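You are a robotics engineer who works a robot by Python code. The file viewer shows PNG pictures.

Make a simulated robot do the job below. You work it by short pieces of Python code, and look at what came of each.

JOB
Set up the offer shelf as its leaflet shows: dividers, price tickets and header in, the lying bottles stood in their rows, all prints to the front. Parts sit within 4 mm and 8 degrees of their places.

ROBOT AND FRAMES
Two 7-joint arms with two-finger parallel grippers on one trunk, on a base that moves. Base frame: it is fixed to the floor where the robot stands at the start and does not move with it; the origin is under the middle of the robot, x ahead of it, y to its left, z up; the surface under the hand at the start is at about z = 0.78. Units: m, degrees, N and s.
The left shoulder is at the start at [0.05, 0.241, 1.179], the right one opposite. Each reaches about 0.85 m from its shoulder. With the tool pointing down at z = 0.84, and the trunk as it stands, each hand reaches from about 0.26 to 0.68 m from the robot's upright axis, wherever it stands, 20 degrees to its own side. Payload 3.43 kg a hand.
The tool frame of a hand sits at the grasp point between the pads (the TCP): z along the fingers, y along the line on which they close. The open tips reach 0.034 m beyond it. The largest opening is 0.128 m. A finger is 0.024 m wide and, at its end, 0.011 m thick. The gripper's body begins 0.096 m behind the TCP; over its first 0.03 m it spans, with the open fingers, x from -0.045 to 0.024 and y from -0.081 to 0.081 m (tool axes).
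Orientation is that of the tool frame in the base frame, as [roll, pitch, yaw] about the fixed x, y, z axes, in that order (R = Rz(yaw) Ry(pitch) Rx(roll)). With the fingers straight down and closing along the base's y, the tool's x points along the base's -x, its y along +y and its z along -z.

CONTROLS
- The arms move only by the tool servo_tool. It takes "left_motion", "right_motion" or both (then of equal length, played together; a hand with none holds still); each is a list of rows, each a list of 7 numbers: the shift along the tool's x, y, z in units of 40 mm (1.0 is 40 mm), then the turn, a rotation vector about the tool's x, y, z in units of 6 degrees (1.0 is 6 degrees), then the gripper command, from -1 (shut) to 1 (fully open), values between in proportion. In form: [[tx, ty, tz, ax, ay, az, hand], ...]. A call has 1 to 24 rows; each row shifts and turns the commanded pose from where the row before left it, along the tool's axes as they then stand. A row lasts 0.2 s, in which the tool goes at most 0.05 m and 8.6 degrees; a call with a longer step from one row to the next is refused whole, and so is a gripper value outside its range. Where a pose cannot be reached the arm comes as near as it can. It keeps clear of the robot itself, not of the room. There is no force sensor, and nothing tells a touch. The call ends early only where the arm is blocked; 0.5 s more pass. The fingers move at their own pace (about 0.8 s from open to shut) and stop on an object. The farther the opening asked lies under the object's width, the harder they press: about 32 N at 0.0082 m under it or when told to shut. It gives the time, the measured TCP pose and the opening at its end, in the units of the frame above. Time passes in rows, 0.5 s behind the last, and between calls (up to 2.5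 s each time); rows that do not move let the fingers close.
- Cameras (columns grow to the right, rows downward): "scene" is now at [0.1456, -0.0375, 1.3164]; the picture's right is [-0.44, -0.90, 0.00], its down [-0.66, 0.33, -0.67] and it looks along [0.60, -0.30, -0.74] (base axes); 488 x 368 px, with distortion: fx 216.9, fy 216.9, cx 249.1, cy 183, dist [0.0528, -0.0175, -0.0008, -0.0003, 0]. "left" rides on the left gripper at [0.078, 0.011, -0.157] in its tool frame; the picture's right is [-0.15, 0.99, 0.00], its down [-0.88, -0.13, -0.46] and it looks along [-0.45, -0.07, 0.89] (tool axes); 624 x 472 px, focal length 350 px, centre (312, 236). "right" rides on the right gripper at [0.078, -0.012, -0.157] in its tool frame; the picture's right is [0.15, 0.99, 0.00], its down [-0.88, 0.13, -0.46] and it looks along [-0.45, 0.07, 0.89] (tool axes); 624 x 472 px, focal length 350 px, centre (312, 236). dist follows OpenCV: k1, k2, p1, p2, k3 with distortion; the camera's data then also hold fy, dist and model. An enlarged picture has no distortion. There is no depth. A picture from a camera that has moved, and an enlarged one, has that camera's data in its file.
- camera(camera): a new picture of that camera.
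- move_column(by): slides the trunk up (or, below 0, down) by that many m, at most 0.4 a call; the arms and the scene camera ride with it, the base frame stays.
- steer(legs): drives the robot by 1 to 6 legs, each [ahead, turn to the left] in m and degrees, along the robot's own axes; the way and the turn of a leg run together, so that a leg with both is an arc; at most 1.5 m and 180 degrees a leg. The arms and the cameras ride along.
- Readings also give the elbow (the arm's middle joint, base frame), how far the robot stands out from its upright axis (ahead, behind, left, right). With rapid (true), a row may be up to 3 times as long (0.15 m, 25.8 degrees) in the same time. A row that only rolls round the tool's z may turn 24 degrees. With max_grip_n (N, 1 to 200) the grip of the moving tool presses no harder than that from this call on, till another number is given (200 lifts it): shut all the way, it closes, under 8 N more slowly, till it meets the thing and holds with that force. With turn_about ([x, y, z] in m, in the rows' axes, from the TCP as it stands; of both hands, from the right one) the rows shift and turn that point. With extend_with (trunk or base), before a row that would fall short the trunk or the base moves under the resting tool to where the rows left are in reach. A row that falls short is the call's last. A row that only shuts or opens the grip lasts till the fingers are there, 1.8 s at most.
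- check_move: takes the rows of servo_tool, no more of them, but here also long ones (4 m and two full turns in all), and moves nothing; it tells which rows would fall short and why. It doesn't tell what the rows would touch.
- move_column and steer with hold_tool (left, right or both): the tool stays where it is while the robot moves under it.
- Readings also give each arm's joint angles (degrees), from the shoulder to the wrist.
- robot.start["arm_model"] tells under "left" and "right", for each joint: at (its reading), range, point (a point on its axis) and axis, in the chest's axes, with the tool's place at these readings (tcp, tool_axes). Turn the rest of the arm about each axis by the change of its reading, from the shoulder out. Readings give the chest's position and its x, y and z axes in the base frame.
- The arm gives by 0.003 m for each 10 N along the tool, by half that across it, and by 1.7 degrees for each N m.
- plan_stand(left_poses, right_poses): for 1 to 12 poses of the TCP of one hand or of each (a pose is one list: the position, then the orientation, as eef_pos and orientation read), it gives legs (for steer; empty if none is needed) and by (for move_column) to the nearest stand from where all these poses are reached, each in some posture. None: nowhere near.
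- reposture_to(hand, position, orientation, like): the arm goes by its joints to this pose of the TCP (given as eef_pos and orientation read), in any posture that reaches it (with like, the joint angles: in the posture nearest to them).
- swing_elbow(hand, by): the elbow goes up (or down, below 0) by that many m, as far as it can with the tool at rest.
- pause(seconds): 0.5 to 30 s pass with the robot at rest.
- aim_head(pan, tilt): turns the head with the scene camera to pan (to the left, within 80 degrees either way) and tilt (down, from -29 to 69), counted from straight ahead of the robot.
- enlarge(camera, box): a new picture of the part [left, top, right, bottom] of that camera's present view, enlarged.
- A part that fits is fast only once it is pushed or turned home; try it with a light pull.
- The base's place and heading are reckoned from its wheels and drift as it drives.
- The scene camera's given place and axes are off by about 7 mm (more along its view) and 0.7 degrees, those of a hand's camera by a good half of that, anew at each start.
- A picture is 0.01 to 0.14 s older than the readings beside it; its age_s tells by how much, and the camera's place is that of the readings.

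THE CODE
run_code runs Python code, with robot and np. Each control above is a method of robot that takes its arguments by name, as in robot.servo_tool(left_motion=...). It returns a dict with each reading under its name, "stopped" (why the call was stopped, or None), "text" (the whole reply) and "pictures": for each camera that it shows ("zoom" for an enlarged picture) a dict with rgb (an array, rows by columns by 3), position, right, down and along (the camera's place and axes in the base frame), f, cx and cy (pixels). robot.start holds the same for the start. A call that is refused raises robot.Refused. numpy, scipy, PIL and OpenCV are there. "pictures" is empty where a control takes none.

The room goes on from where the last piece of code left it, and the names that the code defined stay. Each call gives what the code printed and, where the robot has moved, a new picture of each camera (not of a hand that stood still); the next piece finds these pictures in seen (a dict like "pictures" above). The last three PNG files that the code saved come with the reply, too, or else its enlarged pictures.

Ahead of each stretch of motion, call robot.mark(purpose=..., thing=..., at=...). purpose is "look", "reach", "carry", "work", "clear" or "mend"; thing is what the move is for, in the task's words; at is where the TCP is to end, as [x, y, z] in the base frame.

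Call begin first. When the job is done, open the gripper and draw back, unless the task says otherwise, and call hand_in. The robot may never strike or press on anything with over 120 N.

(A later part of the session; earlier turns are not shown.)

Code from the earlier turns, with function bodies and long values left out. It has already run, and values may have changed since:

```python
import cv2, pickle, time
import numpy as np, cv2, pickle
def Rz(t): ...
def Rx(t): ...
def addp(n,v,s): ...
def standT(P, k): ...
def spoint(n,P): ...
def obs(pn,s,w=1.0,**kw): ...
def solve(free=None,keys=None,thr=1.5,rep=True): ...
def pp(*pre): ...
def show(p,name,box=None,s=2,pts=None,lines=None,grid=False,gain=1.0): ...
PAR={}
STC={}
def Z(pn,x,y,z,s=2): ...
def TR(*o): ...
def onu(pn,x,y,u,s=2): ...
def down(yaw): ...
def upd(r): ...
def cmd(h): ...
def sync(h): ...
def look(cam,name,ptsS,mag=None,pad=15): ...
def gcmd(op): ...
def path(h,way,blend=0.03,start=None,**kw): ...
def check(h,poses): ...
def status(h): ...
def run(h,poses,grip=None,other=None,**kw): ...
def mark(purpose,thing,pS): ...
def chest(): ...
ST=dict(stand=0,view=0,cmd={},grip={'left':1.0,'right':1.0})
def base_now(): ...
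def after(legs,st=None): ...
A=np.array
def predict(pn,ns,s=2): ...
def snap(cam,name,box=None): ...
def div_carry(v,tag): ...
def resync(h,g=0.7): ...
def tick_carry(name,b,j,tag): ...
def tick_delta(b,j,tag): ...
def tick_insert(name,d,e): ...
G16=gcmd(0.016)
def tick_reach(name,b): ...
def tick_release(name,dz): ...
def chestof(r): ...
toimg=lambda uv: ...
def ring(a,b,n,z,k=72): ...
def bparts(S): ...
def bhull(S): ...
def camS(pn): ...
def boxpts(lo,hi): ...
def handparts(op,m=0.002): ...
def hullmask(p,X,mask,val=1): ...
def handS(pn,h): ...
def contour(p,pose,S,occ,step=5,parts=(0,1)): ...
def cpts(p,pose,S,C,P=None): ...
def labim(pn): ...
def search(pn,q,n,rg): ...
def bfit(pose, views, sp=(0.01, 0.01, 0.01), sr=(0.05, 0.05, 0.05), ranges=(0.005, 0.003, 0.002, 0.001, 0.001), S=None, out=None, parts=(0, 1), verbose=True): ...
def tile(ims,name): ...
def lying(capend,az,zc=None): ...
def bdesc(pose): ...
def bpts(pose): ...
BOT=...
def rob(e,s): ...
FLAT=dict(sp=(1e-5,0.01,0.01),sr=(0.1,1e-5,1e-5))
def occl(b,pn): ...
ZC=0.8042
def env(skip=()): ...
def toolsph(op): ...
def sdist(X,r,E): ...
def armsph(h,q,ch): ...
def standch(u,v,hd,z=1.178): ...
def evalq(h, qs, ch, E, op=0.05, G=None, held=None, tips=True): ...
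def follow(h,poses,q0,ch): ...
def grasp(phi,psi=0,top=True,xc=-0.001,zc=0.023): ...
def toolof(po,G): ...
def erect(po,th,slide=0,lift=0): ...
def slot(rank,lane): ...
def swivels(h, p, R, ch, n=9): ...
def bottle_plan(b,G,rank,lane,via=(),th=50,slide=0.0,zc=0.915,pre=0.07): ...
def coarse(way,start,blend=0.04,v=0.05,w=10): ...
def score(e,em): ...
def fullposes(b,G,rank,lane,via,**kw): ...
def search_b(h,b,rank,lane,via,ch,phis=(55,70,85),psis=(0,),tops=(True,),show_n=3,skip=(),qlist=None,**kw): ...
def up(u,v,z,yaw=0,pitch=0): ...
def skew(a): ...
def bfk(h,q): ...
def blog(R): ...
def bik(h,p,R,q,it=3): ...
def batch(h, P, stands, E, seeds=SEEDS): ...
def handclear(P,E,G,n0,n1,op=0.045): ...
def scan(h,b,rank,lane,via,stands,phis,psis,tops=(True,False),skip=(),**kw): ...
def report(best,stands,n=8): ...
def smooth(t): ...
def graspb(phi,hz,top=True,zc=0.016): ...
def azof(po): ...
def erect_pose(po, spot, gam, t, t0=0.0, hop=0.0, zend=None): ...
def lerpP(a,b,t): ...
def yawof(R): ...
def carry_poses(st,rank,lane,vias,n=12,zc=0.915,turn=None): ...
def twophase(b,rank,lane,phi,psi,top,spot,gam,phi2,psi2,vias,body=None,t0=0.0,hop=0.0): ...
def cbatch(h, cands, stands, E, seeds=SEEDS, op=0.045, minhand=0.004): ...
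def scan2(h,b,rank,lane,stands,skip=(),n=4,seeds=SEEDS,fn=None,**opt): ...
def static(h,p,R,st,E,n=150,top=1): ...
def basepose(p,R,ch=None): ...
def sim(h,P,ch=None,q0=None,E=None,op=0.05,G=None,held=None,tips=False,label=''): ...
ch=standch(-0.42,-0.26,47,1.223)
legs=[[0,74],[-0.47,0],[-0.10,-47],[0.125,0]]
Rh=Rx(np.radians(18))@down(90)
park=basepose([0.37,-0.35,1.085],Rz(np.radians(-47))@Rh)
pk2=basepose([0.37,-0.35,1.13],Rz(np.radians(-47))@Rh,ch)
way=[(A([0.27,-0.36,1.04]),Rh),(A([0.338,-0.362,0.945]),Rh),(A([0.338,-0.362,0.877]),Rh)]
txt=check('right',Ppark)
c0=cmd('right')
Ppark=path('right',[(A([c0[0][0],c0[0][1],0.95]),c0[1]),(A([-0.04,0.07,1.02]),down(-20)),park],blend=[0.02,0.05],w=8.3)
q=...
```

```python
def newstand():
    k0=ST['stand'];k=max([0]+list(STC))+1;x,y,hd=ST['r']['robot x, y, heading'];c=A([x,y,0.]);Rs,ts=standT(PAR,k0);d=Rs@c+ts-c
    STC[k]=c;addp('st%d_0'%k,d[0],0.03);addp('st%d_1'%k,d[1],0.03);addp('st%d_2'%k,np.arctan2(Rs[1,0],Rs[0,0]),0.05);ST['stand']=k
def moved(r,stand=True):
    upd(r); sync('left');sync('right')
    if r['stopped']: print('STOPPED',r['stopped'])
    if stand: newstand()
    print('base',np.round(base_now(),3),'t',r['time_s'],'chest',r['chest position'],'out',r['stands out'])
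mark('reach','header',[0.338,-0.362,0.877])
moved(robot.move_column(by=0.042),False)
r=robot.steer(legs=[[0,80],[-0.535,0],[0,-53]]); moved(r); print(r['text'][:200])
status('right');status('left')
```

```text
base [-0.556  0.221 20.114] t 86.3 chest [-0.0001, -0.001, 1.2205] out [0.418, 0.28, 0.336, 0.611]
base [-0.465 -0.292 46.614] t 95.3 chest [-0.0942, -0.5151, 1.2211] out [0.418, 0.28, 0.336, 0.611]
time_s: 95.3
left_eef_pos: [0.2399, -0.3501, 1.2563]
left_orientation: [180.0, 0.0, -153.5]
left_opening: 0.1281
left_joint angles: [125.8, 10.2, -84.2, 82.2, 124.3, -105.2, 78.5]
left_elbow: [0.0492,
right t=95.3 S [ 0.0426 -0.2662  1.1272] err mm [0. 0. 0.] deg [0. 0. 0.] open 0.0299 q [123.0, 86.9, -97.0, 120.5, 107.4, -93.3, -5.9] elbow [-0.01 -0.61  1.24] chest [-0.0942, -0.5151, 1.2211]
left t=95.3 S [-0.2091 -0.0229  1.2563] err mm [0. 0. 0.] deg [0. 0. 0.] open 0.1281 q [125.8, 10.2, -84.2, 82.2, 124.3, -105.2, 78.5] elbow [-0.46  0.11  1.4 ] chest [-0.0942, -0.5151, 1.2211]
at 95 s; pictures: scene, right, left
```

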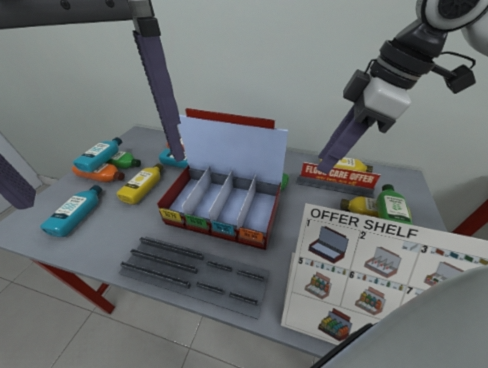

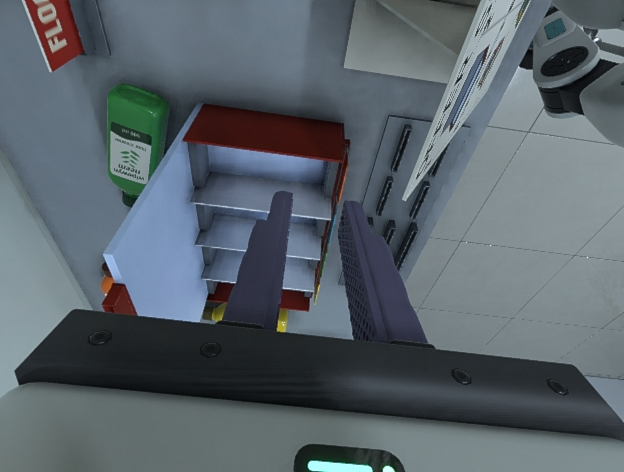

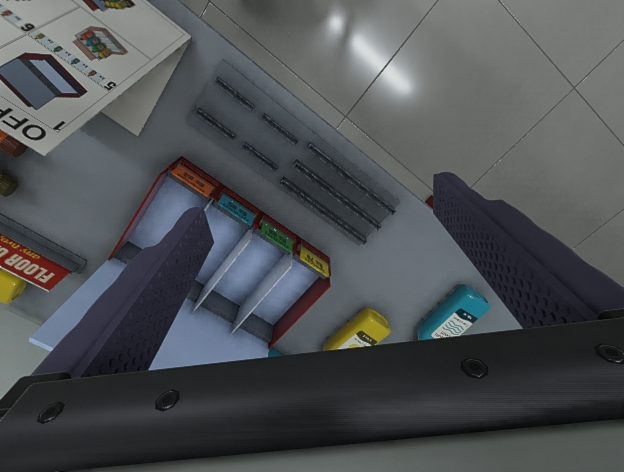

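```python
p=snap('right','m1',[90,70,360,274]); show(p,'a',gain=1.2); predict('m1',['FRbot','FRtop','SRf','SRb','PRf','PRb','BBRend','FTRend','PB3R','PT3R'])
p=snap('left','m2',[100,145,350,334]); show(p,'b',gain=1.2); predict('m2',['FRbot','FRtop','FLbot','FLtop','SRf','SRb','SLf','BBRend','PB3R','PB3L','PB0L','PB0R'])
p=snap('scene','m3',[150,100,300,260]); show(p,'c',s=2.5,gain=1.2); predict('m3',['FRbot','FRtop','FLbot','FLtop','SRf','SRb','SLf','SLb','BBRend','PB3R','PB3L','PB0L','PB0R','PLf','PRf','PRb'],2.5)
```

```text
m1 {'FRbot': (1183, 208), 'FRtop': (1189, 318), 'SRf': (1178, 378), 'SRb': (422, 277), 'PRf': (84, 811), 'PRb': (44, 806), 'BBRend': (529, 194), 'FTRend': (1132, 325), 'PB3R': (1212, 284), 'PT3R': (1214, 308)}
m2 {'FRbot': (380, 30), 'FRtop': (309, 80), 'FLbot': (1126, 542), 'FLtop': (1133, 631), 'SRf': (264, 117), 'SRb': (7, 553), 'SLf': (1130, 685), 'BBRend': (112, 459), 'PB3R': (383, 43), 'PB3L': (570, 171), 'PB0L': (1129, 553), 'PB0R': (980, 451)}
m3 {'FRbot': (870, 882), 'FRtop': (878, 810), 'FLbot': (278, 729), 'FLtop': (245, 654), 'SRf': (884, 764), 'SRb': (957, 482), 'SLf': (232, 609), 'SLb': (411, 379), 'BBRend': (937, 566), 'PB3R': (854, 864), 'PB3L': (711, 827), 'PB0L': (267, 713), 'PB0R': (388, 744), 'PLf': (341, 94), 'PRf': (998, 184), 'PRb': (1000, 177)}
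at 95 s; pictures: a.png, b.png, c.png
```

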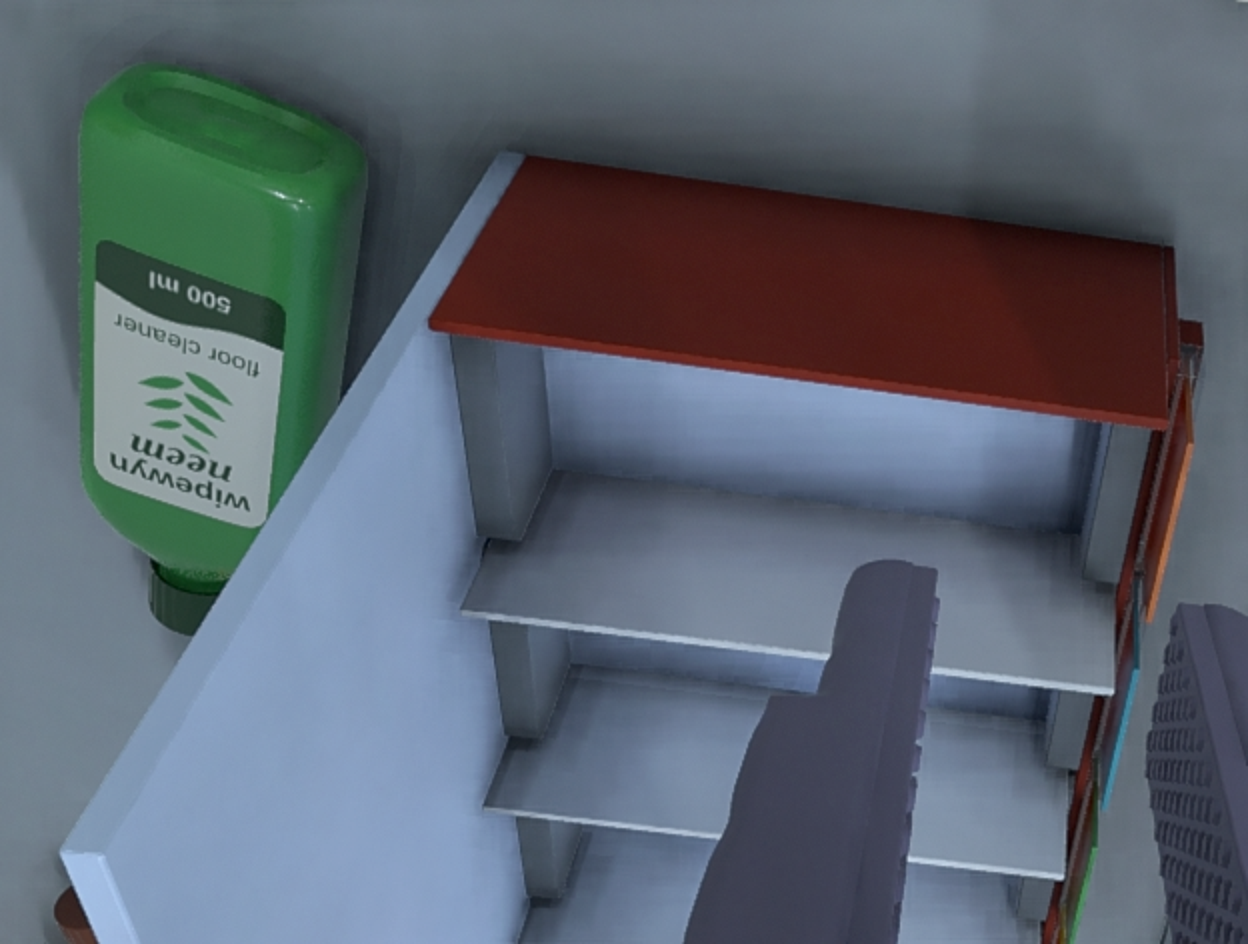

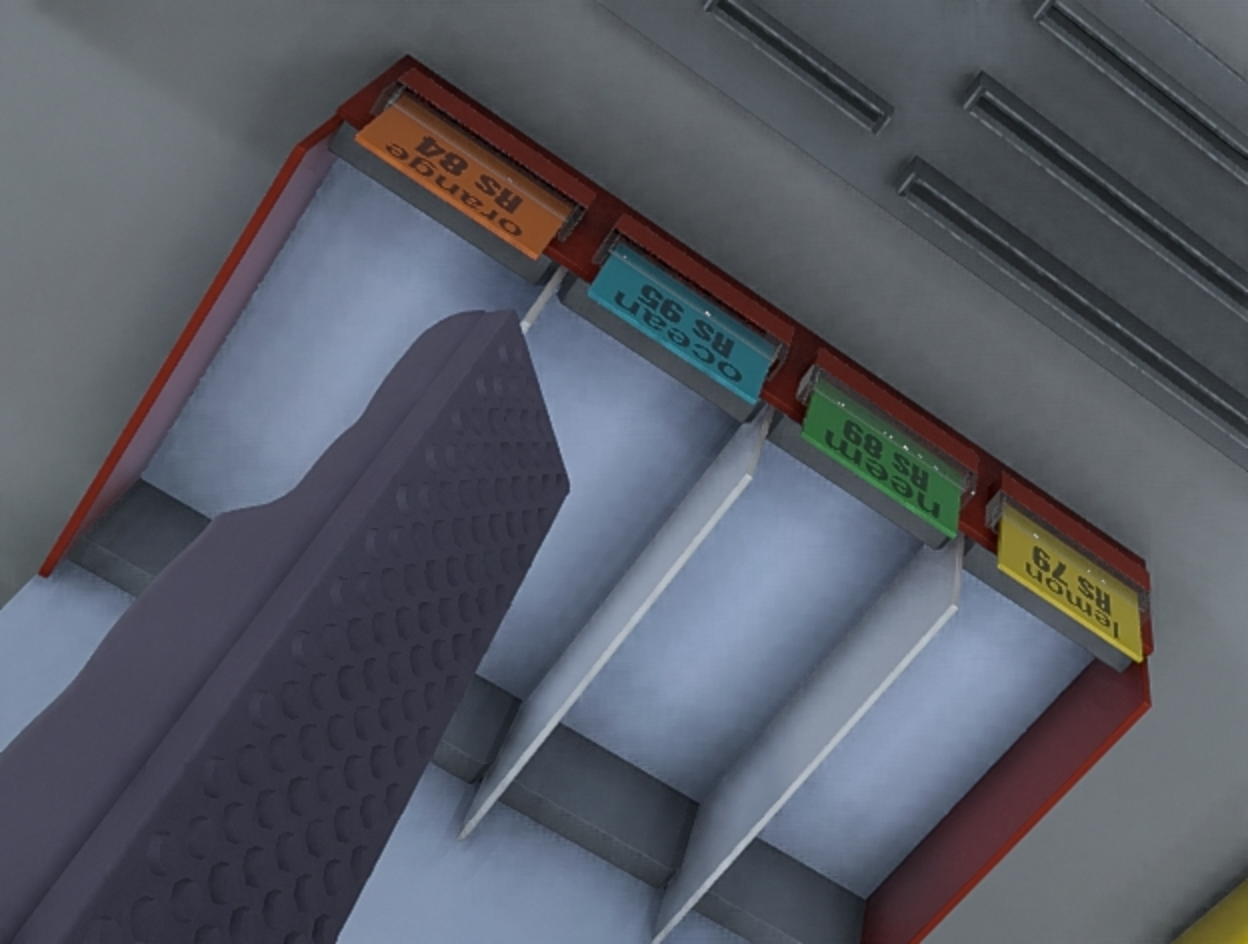

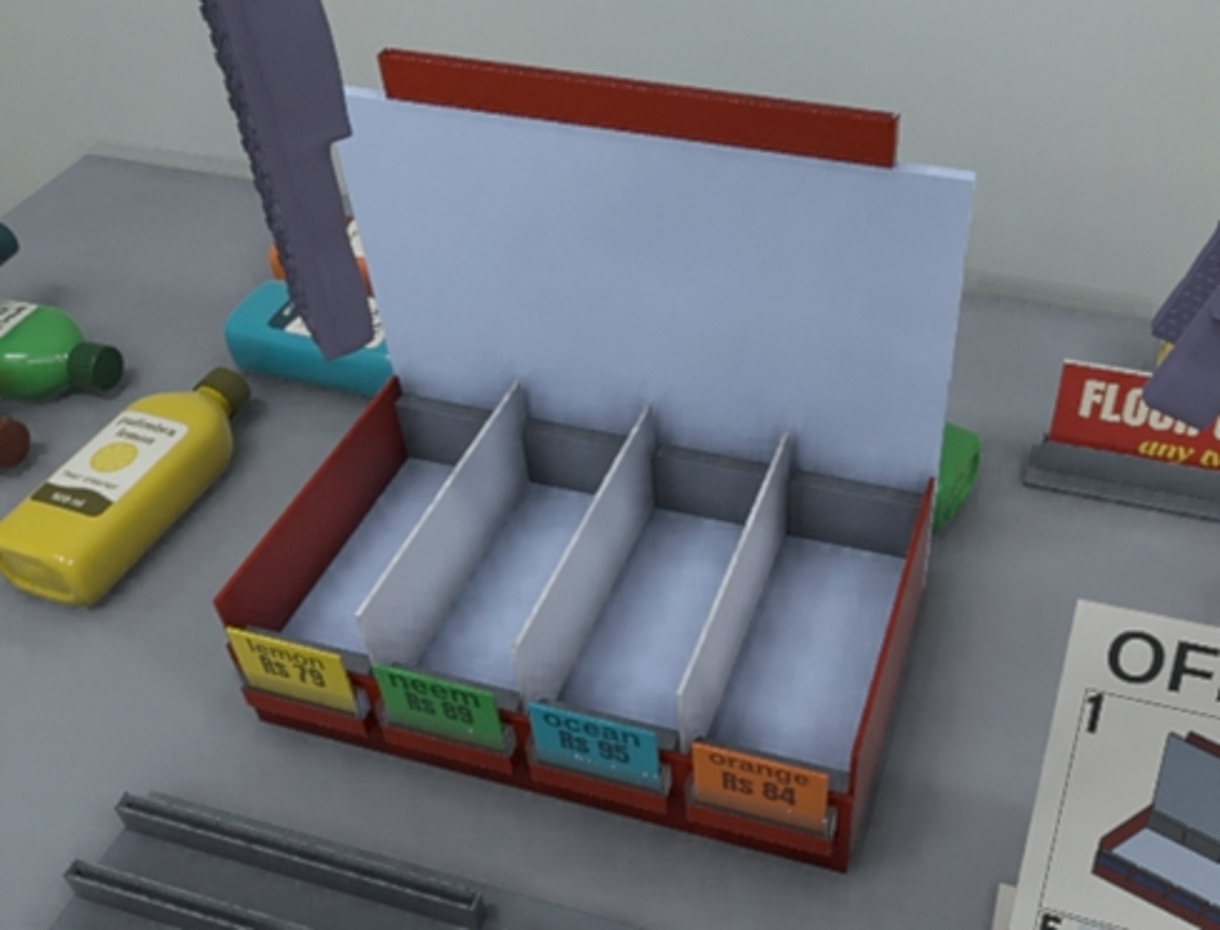

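```python
_spoint=spoint
def spoint(n,P):
    if n in('HTL','HTR','HBL','HBR','HKL','HKR'):
        s=1 if n[2]=='L' else -1
        return (P['uH']+(P['tH'] if n[1]=='K' else 0),s*P['vH'],P['zP'] if n[1]=='B' else P['zH'])
    if n in('BRbot','BLbot'): return (P['uB'],P['W']*(1 if n[1]=='L' else -1),P['zt'])
    return _spoint(n,P)
addp('uH',0.2008,0.003);addp('vH',0.134,0.01);addp('zH',1.094,0.01);addp('tH',0.0098,0.001)
obs('m1',2,FRbot=(1172,247),SRf=(1166,420),SRb=(428,323),PRf=(104,853),PRb=(60,851),PB3R=(1203,323),PT3R=(1204,346),BRbot=(524,156))
obs('m2',2,FRbot=(408,55),FRtop=(338,108),SRf=(294,147),SRb=(38,573),BBRend=(142,478),SLf=(1151,705),FLtop=(1153,651),PB3R=(412,68),PB3L=(597,194),PB0R=(1003,474),PB0L=(1150,575),BBLend=(866,899))
obs('m3',2.5,FRbot=(847,872),FRtop=(852,796),SRb=(934,479),SLf=(215,601),SLb=(395,376),PRf=(974,181),PRb=(975,173),PB3R=(830,851),PB3L=(688,816),FLbot=(259,719),HTL=(378,55),HTR=(897,120),HBL=(386,98),HBR=(893,167))
obs('h30_hl',2,HTL=(148,370),HBL=(150,511),HKL=(136,354)); obs('h30_hr',2,HTR=(644,301),HBR=(609,436),HKR=(619,282),PRf=(798,417),PRb=(779,402))
t=time.time();solve();print(time.time()-t); pp('st*','uH','vH','zH','tH','zP','tP','zt','zfl','scene*','left*','right*'); print(base_now())
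print(Z('m1',235,120,ZC),Z('m1',190,610,ZC))
BOT['G3']=lying([0.285,0.035],90,ZC)
def shelfocc(): return [boxpts([0.2,-0.174,0.78],[0.211,0.174,1.07]),boxpts([0,-0.174,0.78],[0.21,0.174,0.88]),boxpts([0.2,-0.136,1.07],[0.212,0.136,ST['hdrtop']])]
BOT['G3']=bfit(BOT['G3'],{'m1':shelfocc()},**FLAT,ranges=(0.015,0.01,0.005,0.003,0.002),out='a');print(bdesc(BOT['G3']))
p=snap('scene','m4',[292,140,432,246]); show(p,'b',s=2.5)
```

```text
rms px 0.51 n 371
[(('r_c', 'BF1R'), (2.9, 1.0)), (('r_c', 'BF1L'), (2.2, 1.1)), (('l_p1', 'PB1R'), (1.7, -0.0)), (('l_p1', 'PB0R'), (-1.9, 0.2)), (('h30_a', 'PB2L'), (-2.0, -0.2)), (('i1', 'FT1L'), (-1.2, 1.8)), (('h30_hl', 'HTL'), (-0.6, 2.3)), (('h30_hr', 'PRf'), (1.7, 0.8))]
27.305216550827026
scene_p0=-0.0044(0.7), scene_r0=-0.0007(1.1), scene_p1=-0.0041(0.8), scene_r1=-0.0082(1.1), scene_p2=-0.0076(0.8), scene_r2=0.0071(0.9), left_p0=-0.0027(0.3), left_r0=-0.0001(1.2), left_p1=-0.0030(0.4), left_r1=0.0002(1.2), left_p2=0.0075(0.7), left_r2=0.0022(1.2), right_p0=-0.0015(0.2), right_r0=0.0046(0.8), right_p1=-0.0031(0.3), right_r1=0.0010(0.8), right_p2=-0.0080(0.4), right_r2=0.0004(0.9), zt=0.7786(0.4), zfl=0.8188(0.4), zP=1.0681(0.4), tP=0.0077(0.3), st1_0=-0.0055(0.6), st1_1=-0.0118(1.0), st1_2=0.0016(1.4), uH=0.2012(0.4), vH=0.1339(0.2), zH=1.0924(0.4), tH=0.0094(0.4)
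(np.float64(-0.4660805652940607), np.float64(-0.3047698688300655), np.float64(46.66785259483157))
[ 0.277  -0.1838  0.8042] [0.3348 0.0092 0.8042]
fit n 83 med mm 0.87 d mm [ 0.  -5.5  1.6] deg [-0.33  0.    0.  ]
bottom [ 0.2911 -0.1599  0.8042] capend [0.29   0.0366 0.8042] az 90.3 elev -0.00
at 95 s; pictures: a.png, b.png
```

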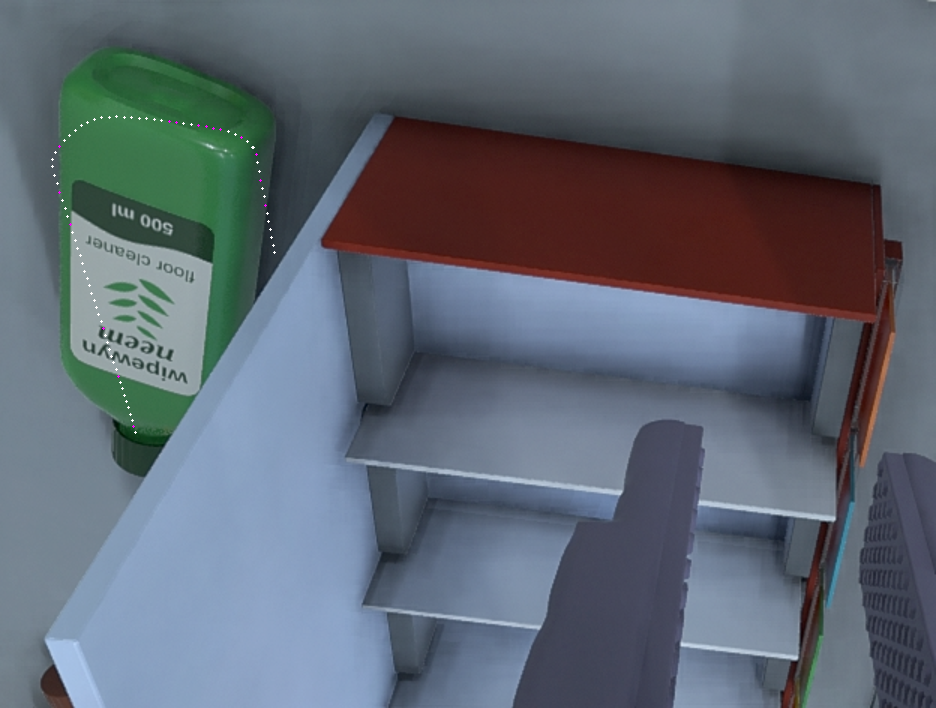

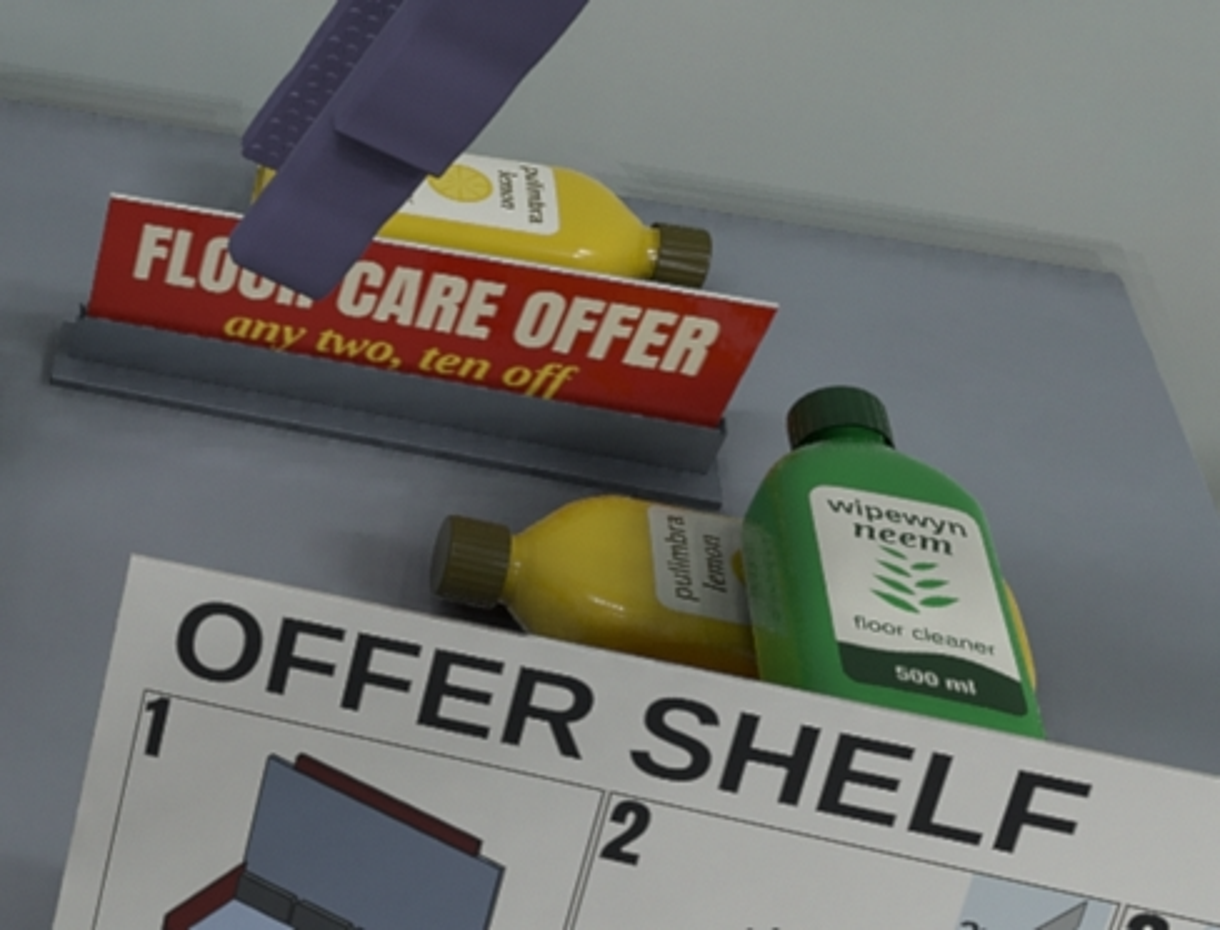

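```python
ZC=PAR['zt']+0.0253
BOT['G3']=lying([0.334,0.007],73.5,ZC)
BOT['G3']=bfit(BOT['G3'],{'m1':shelfocc()},**FLAT,ranges=(0.008,0.005,0.003,0.002),out='a');print('G3',bdesc(BOT['G3']))
print('header top R',TR(('m4',779,304,2.5),('hd0',903,272,2.5)))
snap('right','m5',[0,0,156,118]);show('m5','b',s=1.5)
snap('left','m6',[0,130,156,330]);show('m6','c',s=1.5)
print(onu('m4',110,194,0.338,2.5),onu('m4',779,304,0.338,2.5),Z('m4',707,474,0.784,2.5),Z('m4',60,353,0.784,2.5))
hocc=[boxpts([0.33,-0.495,0.78],[0.345,-0.228,0.875])]
locc=[boxpts([-0.03,-0.68,0.78],[-0.02,-0.248,1.046])]
for b,views in [('G2',{'m4':locc,'hd0':[],'h62_r':[boxpts([-0.03,-0.68,0.78],[-0.02,-0.248,1.046])]}),('Y2',{'m4':locc+[bpts(BOT['G2'])],'hd0':[bpts(BOT['G2']),bpts(BOT['O3'])]}),('Y3',{'m4':hocc+handS('m4','right'),'h30_r':hocc+shelfocc()}),('O3',{'h30_r':locc+[bpts(BOT['G2'])],'h62_r':locc+[bpts(BOT['G2'])]})]:
    x,R=BOT[b];x=x.copy();x[2]=ZC+(0.05 if b=='G2' else 0)
    BOT[b]=bfit((x,R),views,**FLAT,ranges=(0.008,0.005,0.003,0.002));print(b,bdesc(BOT[b]))
```

```text
fit n 99 med mm 0.5 d mm [-0.   1.  -1.8] deg [-0.71 -0.    0.  ]
G3 bottom [ 0.278  -0.1832  0.8039] capend [0.3314 0.0059 0.8039] az 74.2 elev 0.00
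header top R (array([ 0.3376, -0.4921,  0.8729]), [0.4, 0.4])
[ 0.338  -0.2305  0.8718] [ 0.338  -0.4924  0.8721] [ 0.3302 -0.4957  0.784 ] [ 0.3313 -0.2226  0.784 ]
fit n 102 med mm 0.75 d mm [ 0.  -5.   3.7] deg [ 0.73  0.   -0.  ]
G2 bottom [ 0.1032 -0.5098  0.8539] capend [ 0.2997 -0.5123  0.8539] az -0.7 elev -0.00
fit n 64 med mm 0.61 d mm [-0.   0.5  0.4] deg [-1. -0. -0.]
Y2 bottom [ 0.2353 -0.5751  0.8039] capend [ 0.2319 -0.3786  0.8039] az 91.0 elev 0.00
fit n 25 med mm 0.62 d mm [  0.  -14.6  -8.2] deg [ 1.35  0.   -0.  ]
Y3 bottom [ 0.4538 -0.3004  0.8039] capend [ 0.4491 -0.4968  0.8039] az -91.4 elev -0.00
fit n 37 med mm 0.44 d mm [ 0.  -0.8 -2.7] deg [ 0.93  0.   -0.  ]
O3 bottom [ 0.1472 -0.5862  0.8039] capend [ 0.1504 -0.3897  0.8039] az 89.1 elev -0.00
at 95 s; pictures: a.png, b.png, c.png
```

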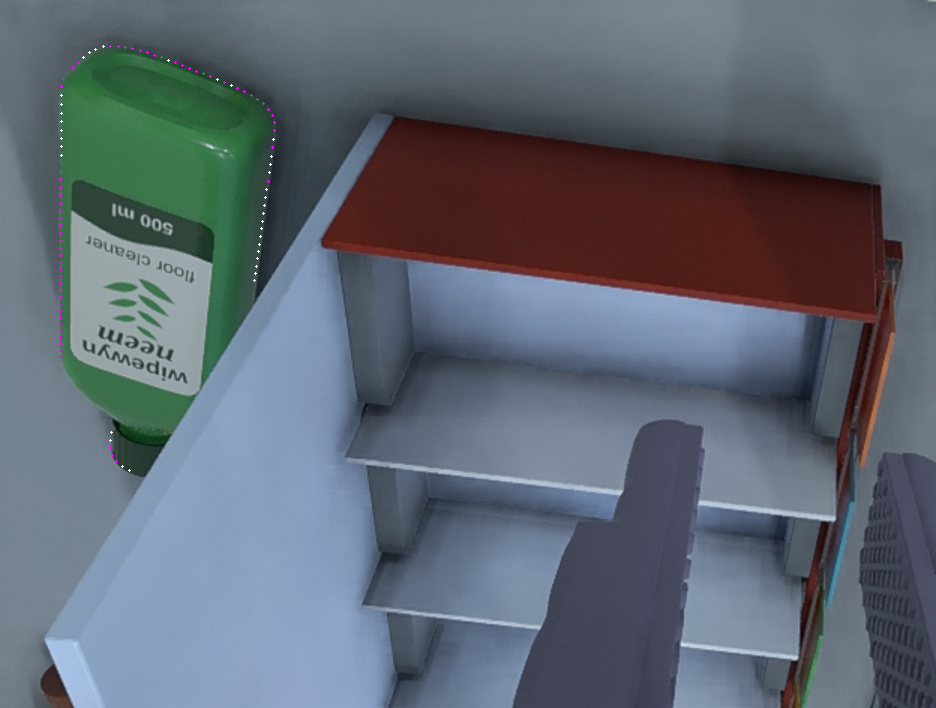

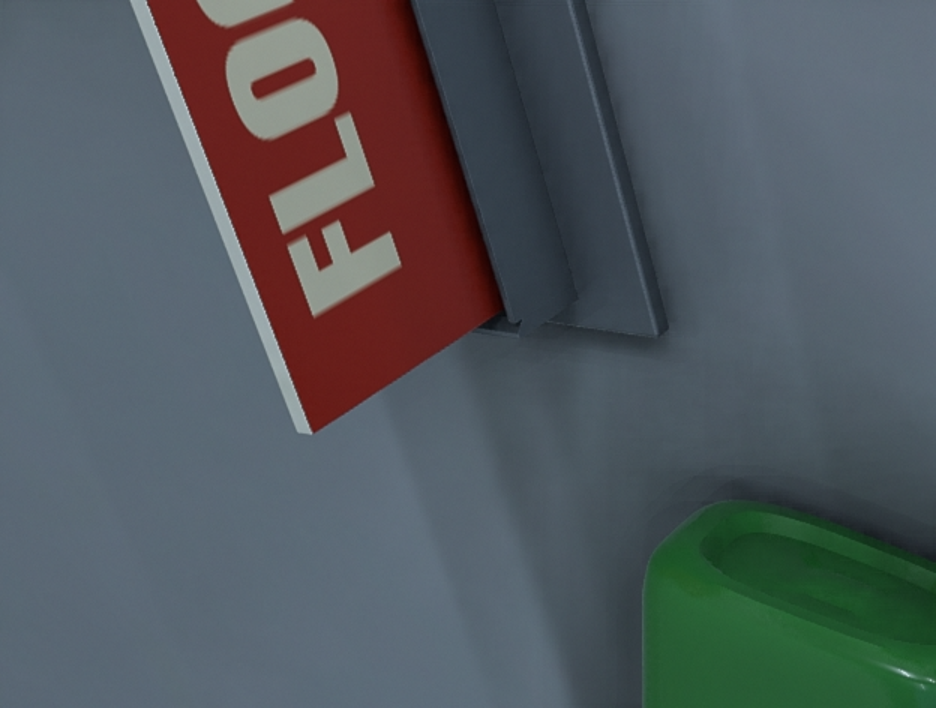

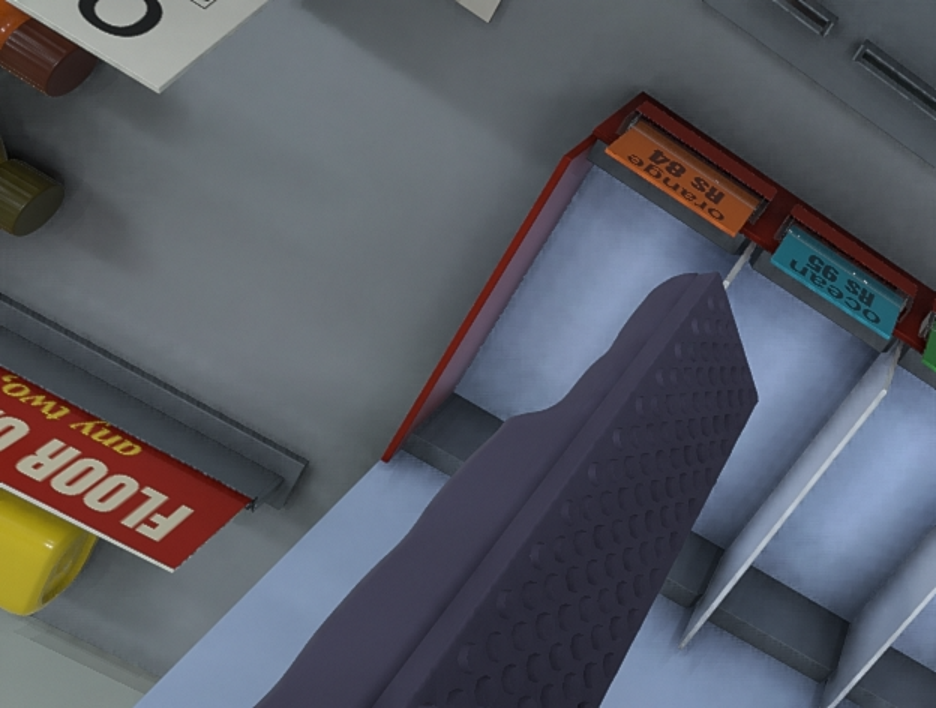

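```python
ST['hdrtop']=1.164;ST['hstop']=0.81
for b in('B1','Y1','B2','O1','G1','O2','B3'):
    x,R=BOT[b];x=x.copy();x[2]=ZC+(0.05 if b=='B3' else 0);BOT[b]=(x,R)
SL=[(-0.415,v,hd,z) for v in(0.12,0.2,0.28) for hd in(-45,-60,-75) for z in(1.12,1.22)]
RL={}
RL['G3']=scan2('left','G3',2,1,SL,['B2','O2','Y1','B3','G1','O1','B1'],phi=[40,55],psi=[0,20],top=[True,False],spot=[(0.30,0.33),(0.26,0.45)],gam=[0,-60],phi2=[15],psi2=[0],vias=[[(0.05,0.27),(0.03,0.1)]],t0=[0.0])
RL['O2']=scan2('left','O2',2,3,SL,['B2','Y1','B3','G1','O1','B1'],phi=[70,88],psi=[10,25],top=[True,False],spot=[(0.40,0.32),(0.3,0.32)],gam=[0,30],phi2=[0,15],psi2=[0],vias=[[(0.05,0.27),(0.03,-0.1)]],t0=[0.0])
RL['B2']=scan2('left','B2',1,2,SL,['Y1','B3'],phi=[75,90],psi=[0],top=[True,False],spot=[(0.30,0.30)],gam=[0,30],phi2=[0,15],psi2=[0],vias=[[(0.09,0.27),(0.09,0.0)]],t0=[0.0],body=[None,0.12])
RL['B3']=scan2('left','B3',0,2,SL,[],phi=[75,88],psi=[0],top=[True,False],spot=[(0.12,0.24),(0.38,0.47)],gam=[-60,-90],phi2=[15],psi2=[0],vias=[[(0.1,0.25),(0.1,0.0)]],t0=[0.3],hop=[0.01])
for i,s in enumerate(SL): print(s,[round(float(RL[b][i][0]),2) if i in RL[b] else None for b in RL])
```

```text
G3 32 cands; refused {('hand', 'panel'): 4} alive [2276, 1143, 1126, 998, 662, 652, 619, 495, 394, 394] stands ok 4 1s
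   (-0.415, 0.28, -75, 1.12) 0.76 [0.6 1.3 2.5 1.2 1.1] {'phi': 40, 'psi': 0, 'top': False, 'spot': (0.26, 0.45), 'gam': 0} [ -7.  83.  -1.  49. -39.  70. -87.] [ -2. 137.   9. 124. -62.  74. -70.]
   (-0.415, 0.2, -60, 1.12) 0.75 [0.6 1.  2.3 0.8 1.1] {'phi': 40, 'psi': 0, 'top': False, 'spot': (0.26, 0.45), 'gam': 0} [ 64.  73. -72.  43. -39.  74. -90.] [-10. 139.  22. 125. -61.  72. -74.]
   (-0.415, 0.12, -60, 1.12) 0.75 [0.6 0.7 2.1 1.1 1.1] {'phi': 40, 'psi': 0, 'top': False, 'spot': (0.26, 0.45), 'gam': 0} [ 42.  81. -50.  45. -39.  79. -94.] [ 13. 137.   3. 137. -60.  72. -81.]
   (-0.415, 0.28, -60, 1.12) 0.24 [0.6 0.2 2.4 0.3 1.1] {'phi': 55, 'psi': 0, 'top': False, 'spot': (0.26, 0.45), 'gam': -60} [  99.   56. -126.   37.  -28.   68.  -81.] [-28. 144.  36. 111. -62.  75. -72.]
O2 64 cands; refused {} alive [11240, 8398, 8250, 6226, 5002, 4588, 3189, 1256, 1025, 592] stands ok 10 7s
   (-0.415, 0.28, -45, 1.22) 0.85 [0.7 0.8 2.8 0.8 1.1] {'phi': 88, 'psi': 25, 'top': True, 'spot': (0.3, 0.32), 'gam': 0, 'phi2': 15} [  93.   45. -123.   55.  -94.   54.  -27.] [  93.   -3.  -89.   47. -103.   94.   94.]
   (-0.415, 0.28, -75, 1.12) 0.79 [0.6 1.8 3.5 2.2 1.1] {'phi': 88, 'psi': 10, 'top': True, 'spot': (0.3, 0.32), 'gam': 0, 'phi2': 15} [ 93.  95. -91.  61. -99.  86. -48.] [-43. 142.  44.  88. -68.  85. 109.]
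   (-0.415, 0.28, -75, 1.22) 0.78 [0.6 1.7 4.3 1.4 1.1] {'phi': 88, 'psi': 10, 'top': True, 'spot': (0.4, 0.32), 'gam': 30, 'phi2': 0} [ 37.  92. -61.  58. -84.  65. -48.] [-47. 143.  27.  85. -51.  65.  95.]
   (-0.415, 0.2, -60, 1.12) 0.78 [0.6 1.5 4.  1.9 1.1] {'phi': 88, 'psi': 10, 'top': True, 'spot': (0.3, 0.32), 'gam': 0, 'phi2': 0} [ 88.  80. -86.  57. -99.  85. -52.] [-65. 141.  78.  82. -71.  97. 102.]
B2 32 cands; refused {('hand', 'G1s'): 2} alive [7042, 6078, 6068, 4498, 3536, 3500, 3010, 1575, 1480, 1151] stands ok 13 6s
   (-0.415, 0.28, -45, 1.12) 0.83 [0.8 0.7 3.6 1.8 1.1] {'phi': 75, 'top': True, 'gam': 0, 'phi2': 15, 'body': 0.12} [ 109.   39. -135.   52.  -67.   86.  -41.] [ 116.   14. -111.   65.  -76.   90.   91.]
   (-0.415, 0.2, -60, 1.12) 0.77 [0.6 0.8 4.1 4.5 1.1] {'phi': 75, 'top': True, 'gam': 30, 'phi2': 15, 'body': 0.12} [  31.   83.  -25.   79. -106.  107.  -40.] [-28. 144.  29. 103. -62.  73.  98.]
   (-0.415, 0.28, -60, 1.22) 0.77 [0.6 0.8 3.6 2.7 1.1] {'phi': 75, 'top': True, 'gam': 30, 'phi2': 15, 'body': 0.12} [  45.   67.  -43.   68. -115.  100.  -36.] [-58. 145.  48.  91. -78.  74. 106.]
   (-0.415, 0.28, -75, 1.12) 0.77 [0.6 0.8 4.5 2.3 1.1] {'phi': 75, 'top': True, 'gam': 0, 'phi2': 15, 'body': 0.12} [ 127.  103. -118.   82. -108.  109.  -37.] [-22. 136.  19. 101. -64.  77. 101.]
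B3 16 cands; refused {} alive [1652, 1540, 1020, 451, 339, 254, 216, 169, 160, 152] stands ok 8 1s
   (-0.415, 0.2, -45, 1.22) 0.92 [0.8 2.1 3.3 1.9 1.1] {'phi': 88, 'top': False, 'spot': (0.12, 0.24), 'gam': -90} [ -5. 107. -41.  57. 133. -67.  -3.] [ 92.  34. -87.  82.  76. -95.  92.]
   (-0.415, 0.28, -45, 1.22) 0.87 [0.7 2.2 3.8 0.9 1.1] {'phi': 88, 'top': True, 'spot': (0.38, 0.47), 'gam': -60} [  39.   96.  -54.   68.  101.  -80. -162.] [  92.   18.  -86.   59. -106.   94.   86.]
   (-0.415, 0.28, -45, 1.12) 0.8 [0.7 1.3 3.6 0.8 1.1] {'phi': 75, 'top': True, 'spot': (0.12, 0.24), 'gam': -90} [ 121.   76. -125.   37.  -80.  107.    5.] [ 123.    7. -136.   52.  -54.   79.   76.]
   (-0.415, 0.2, -45, 1.12) 0.79 [0.6 2.1 3.8 2.2 1.1] {'phi': 88, 'top': True, 'spot': (0.12, 0.24), 'gam': -90} [ 27. 104. -38.  56. -73.  90.   4.] [ 125.   27. -122.   77.  -72.   83.   86.]
(-0.415, 0.12, -45, 1.12) [None, None, 0.76, None]
(-0.415, 0.12, -45, 1.22) [None, 0.77, 0.74, 0.61]
(-0.415, 0.12, -60, 1.12) [0.75, 0.78, 0.74, None]
(-0.415, 0.12, -60, 1.22) [None, 0.78, 0.76, 0.26]
(-0.415, 0.12, -75, 1.12) [None, None, None, None]
(-0.415, 0.12, -75, 1.22) [None, None, None, None]
(-0.415, 0.2, -45, 1.12) [None, None, None, 0.79]
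(-0.415, 0.2, -45, 1.22) [None, 0.77, 0.24, 0.92]
(-0.415, 0.2, -60, 1.12) [0.75, 0.78, 0.77, None]
(-0.415, 0.2, -60, 1.22) [None, 0.77, 0.77, None]
(-0.415, 0.2, -75, 1.12) [None, None, None, None]
(-0.415, 0.2, -75, 1.22) [None, None, None, None]
(-0.415, 0.28, -45, 1.12) [None, None, 0.83, 0.8]
(-0.415, 0.28, -45, 1.22) [None, 0.85, 0.76, 0.87]
(-0.415, 0.28, -60, 1.12) [0.24, None, 0.77, 0.78]
(-0.415, 0.28, -60, 1.22) [None, 0.75, 0.77, 0.77]
(-0.415, 0.28, -75, 1.12) [0.76, 0.79, 0.77, None]
(-0.415, 0.28, -75, 1.22) [None, 0.78, 0.77, None]
at 95 s; pictures: none, as the robot has not moved
```

```python
def stage1(b,rank,lane,phi,psi,top,spot,gam,dest,yawd,vias):
    po=BOT[b];G=grasp(phi,psi,top);g=toolof(po,G)
    P=[(g[0]-g[1][:,2]*0.035+[0,0,0.035],g[1]),g];B=[None,None]
    for t in np.linspace(0,1,10)[1:]:
        bp=erect_pose(po,spot,gam,t,0,0);P.append(toolof(bp,G));B.append(None)
    pts=[bp[0],A([*bp[0][:2],0.9])]+[A([*v,0.915]) for v in vias]+[A([*dest,0.89]),A([*dest,bp[0][2]])]
    L=np.r_[0,np.cumsum(np.linalg.norm(np.diff(pts,axis=0),axis=1))];y0=yawof(bp[1])
    for s in np.linspace(0,L[-1],17)[1:]:
        c=(A([np.interp(s,L,[q[i] for q in pts]) for i in range(3)]),Rz(np.radians(y0+(yawd-y0)*smooth(s/L[-1]))));P.append(toolof(c,G));B.append(c)
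    return P,B
SR=[(*after([[d,0],[0,t]]),1.221) for d in(0.055,0.072) for t in(-4,0,8)]
SR=[tuple(float(x) for x in s) for s in SR]
R2={}
R2['G2']=scan2('right','G2',0,1,SR,[],n=2,phi=[75,88],psi=[0],top=[True,False],spot=[(0.17,-0.29),(0.25,-0.29)],gam=[70,90],phi2=[15],psi2=[0],vias=[[(0.135,-0.25),(0.135,0.0)]],t0=[0.0,0.3],hop=[0.01])
R2['Y3']=scan2('right','Y3',0,0,SR,['G2'],n=2,phi=[70,88],psi=[15,25],top=[True,False],spot=[(0.42,-0.36),(0.42,-0.28)],gam=[30,60],phi2=[15],psi2=[0,25],vias=[[(0.28,-0.27),(0.12,-0.25),(0.10,0.09)]],t0=[0.2],hop=[0.0])
R2['O3']=scan2('right','O3',0,3,SR,['G2'],n=2,phi=[60,75],psi=[0],top=[True,False],spot=[None,(0.16,-0.45)],gam=[0],phi2=[10,20],psi2=[0],vias=[[(0.135,-0.25)]])
R2['Y2']=scan2('right','Y2',0,0,SR,['G2','O3'],n=3,fn=stage1,phi=[60,70],psi=[0],top=[True,False],spot=[(0.22,-0.40)],gam=[0],dest=[(-0.05,0.25),(0.02,0.24)],yawd=[90,70,110],vias=[[(0.1,-0.25),(0.04,-0.15),(0.02,0.1)]])
for i,s in enumerate(SR): print(s,[round(float(R2[b][i][0]),2) if i in R2[b] else None for b in R2])
```

```text
G2 32 cands; refused {} alive [1984, 1792, 1533, 1253, 858, 567, 481, 288, 288, 207] stands ok 6 2s
   (-0.428, -0.265, 42.7, 1.221) 1.23 [1.2 1.3 4.7 1.8 1.1] {'phi': 88, 'top': True, 'spot': (0.25, -0.29), 'gam': 90, 't0': 0.0} [ 37.  82. -34.  63. -97.  92.  22.] [ 104.   14. -112.   57.  -83.   80.   84.]
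   (-0.417, -0.252, 42.7, 1.221) 1.18 [1.  1.7 4.5 2.5 1.1] {'phi': 88, 'top': True, 'spot': (0.25, -0.29), 'gam': 90, 't0': 0.3} [  33.   87.  -36.   66.   89.  -88. -158.] [ 103.   18. -107.   64.  -88.   83.   88.]
Y3 64 cands; refused {('hand', 'hdr'): 14, ('hand', 'panel'): 11} alive [1878, 663, 663, 455, 233, 220, 220, 189, 189, 111] stands ok 5 1s
   (-0.417, -0.252, 46.7, 1.221) 1.07 [1.  1.7 4.2 0.9 1.1] {'phi': 88, 'psi': 25, 'top': True, 'spot': (0.42, -0.36), 'gam': 60, 'psi2': 25} [ 73.  84. -97.  56.  94. -46. -68.] [ 104.   11. -116.   49.  104.  -74. -123.]
   (-0.428, -0.265, 54.7, 1.221) 0.91 [0.8 2.  4.4 1.  1.1] {'phi': 88, 'psi': 25, 'top': True, 'spot': (0.42, -0.36), 'gam': 60, 'psi2': 25} [  75.   94. -104.   57.  101.  -43.  -71.] [ 103.   25. -110.   57.   94.  -77. -118.]
O3 16 cands; refused {} alive [928, 850, 804, 674, 462, 462, 453, 288, 286, 276] stands ok 6 1s
   (-0.428, -0.265, 46.7, 1.221) 0.95 [0.8 1.2 4.3 1.1 1.1] {'phi': 60, 'top': False, 'spot': None, 'phi2': 10} [  82.   74. -104.  101.   77.  -99.  -12.] [-44. 140.  30.  98. 112. -62.  84.]
   (-0.417, -0.252, 46.7, 1.221) 0.89 [0.8 1.1 4.1 1.  1.1] {'phi': 60, 'top': False, 'spot': None, 'phi2': 10} [  82.   76. -104.  105.   76.  -98.  -11.] [-40. 141.  25. 103. 114. -59.  84.]
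Y2 24 cands; refused {} alive [1596, 1434, 1392, 1248, 1152, 1152, 824, 739, 523] stands ok 6 1s
   (-0.417, -0.252, 42.7, 1.221) 0.88 [0.8 0.8 3.7 3.1 0.8] {'phi': 70, 'top': False, 'dest': (-0.05, 0.25), 'yawd': 110} [ 104.   67. -129.   86.   87.  -82.  -29.] [ 75.  20. -97.  73. 148. -12. -72.]
   (-0.428, -0.265, 46.7, 1.221) 0.8 [0.7 0.8 3.9 3.1 0.8] {'phi': 70, 'top': False, 'dest': (-0.05, 0.25), 'yawd': 110} [ 79.  75. -95.  86.  78. -91. -31.] [ 70.  25. -90.  73. 132. -15. -60.]
   (-0.428, -0.265, 54.7, 1.221) 0.77 [1.  0.6 3.8 3.  0.8] {'phi': 70, 'top': False, 'dest': (0.02, 0.24), 'yawd': 110} [  80.   88.  -99.   92. -102.   88.  150.] [ 63.  39. -77.  74. -48.  23. 114.]
(-0.428, -0.265, 42.7, 1.221) [1.23, None, 0.76, 0.77]
(-0.428, -0.265, 46.7, 1.221) [1.12, 0.64, 0.95, 0.8]
(-0.428, -0.265, 54.7, 1.221) [0.79, 0.91, 0.64, 0.77]
(-0.417, -0.252, 42.7, 1.221) [1.18, 0.63, 0.84, 0.88]
(-0.417, -0.252, 46.7, 1.221) [0.89, 1.07, 0.89, 0.77]
(-0.417, -0.252, 54.7, 1.221) [0.79, 0.89, 0.54, 0.67]
at 95 s; pictures: none, as the robot has not moved
```

```python
ST['hdrtop']=1.096;ST['hstop']=0.875
mark('reach','header',[0.338,-0.362,0.877])
r=robot.steer(legs=[[0.065,0]]); moved(r)
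LOCN=['FRbot','FRtop','FLbot','FLtop','SRf','SRb','SLf','SLb','BBRend','BBLend','PB3R','PB3L','PB0L','PB0R','PLf','PRf','PRb','HTL','HTR','HBL','HBR','BRbot']
look('left','n2',[[0,0.17,0.8],[0,-0.17,0.8],[0.2,-0.17,0.88],[0.2,0.12,0.82]],pad=10); show('n2','a',s=1.5,gain=1.2); predict('n2',LOCN,1.5)
look('scene','n3',[[0,0.17,0.78],[0,-0.17,0.78],[0.2,-0.17,1.1],[0.2,0.17,1.1]],pad=4); show('n3','b',s=2.5,gain=1.2); predict('n3',LOCN,2.5)
```

```text
base [-0.421 -0.257 46.468] t 96.6 chest [-0.0373, -0.4862, 1.2204] out [0.418, 0.28, 0.336, 0.611]
n2 {'FRbot': (324, 28), 'FRtop': (267, 53), 'FLbot': (898, 435), 'FLtop': (903, 495), 'SRf': (231, 75), 'SRb': (37, 427), 'SLf': (901, 533), 'BBRend': (120, 363), 'BBLend': (684, 701), 'PB3R': (326, 32), 'PB3L': (470, 134), 'PB0L': (900, 440), 'PB0R': (786, 358), 'BRbot': (142, 345)}
n3 {'FRbot': (843, 906), 'FRtop': (855, 837), 'FLbot': (226, 737), 'FLtop': (192, 664), 'SRf': (863, 793), 'SRb': (927, 482), 'SLf': (179, 620), 'SLb': (361, 370), 'BBRend': (904, 566), 'BBLend': (375, 453), 'PB3R': (828, 891), 'PB3L': (678, 850), 'PB0L': (215, 724), 'PB0R': (340, 758), 'PLf': (292, 85), 'PRf': (982, 186), 'PRb': (984, 177), 'HTL': (352, 50), 'HTR': (902, 126), 'HBL': (361, 96), 'HBR': (896, 174), 'BRbot': (906, 596)}
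at 97 s; pictures: scene, right, left, a.png, b.png
```

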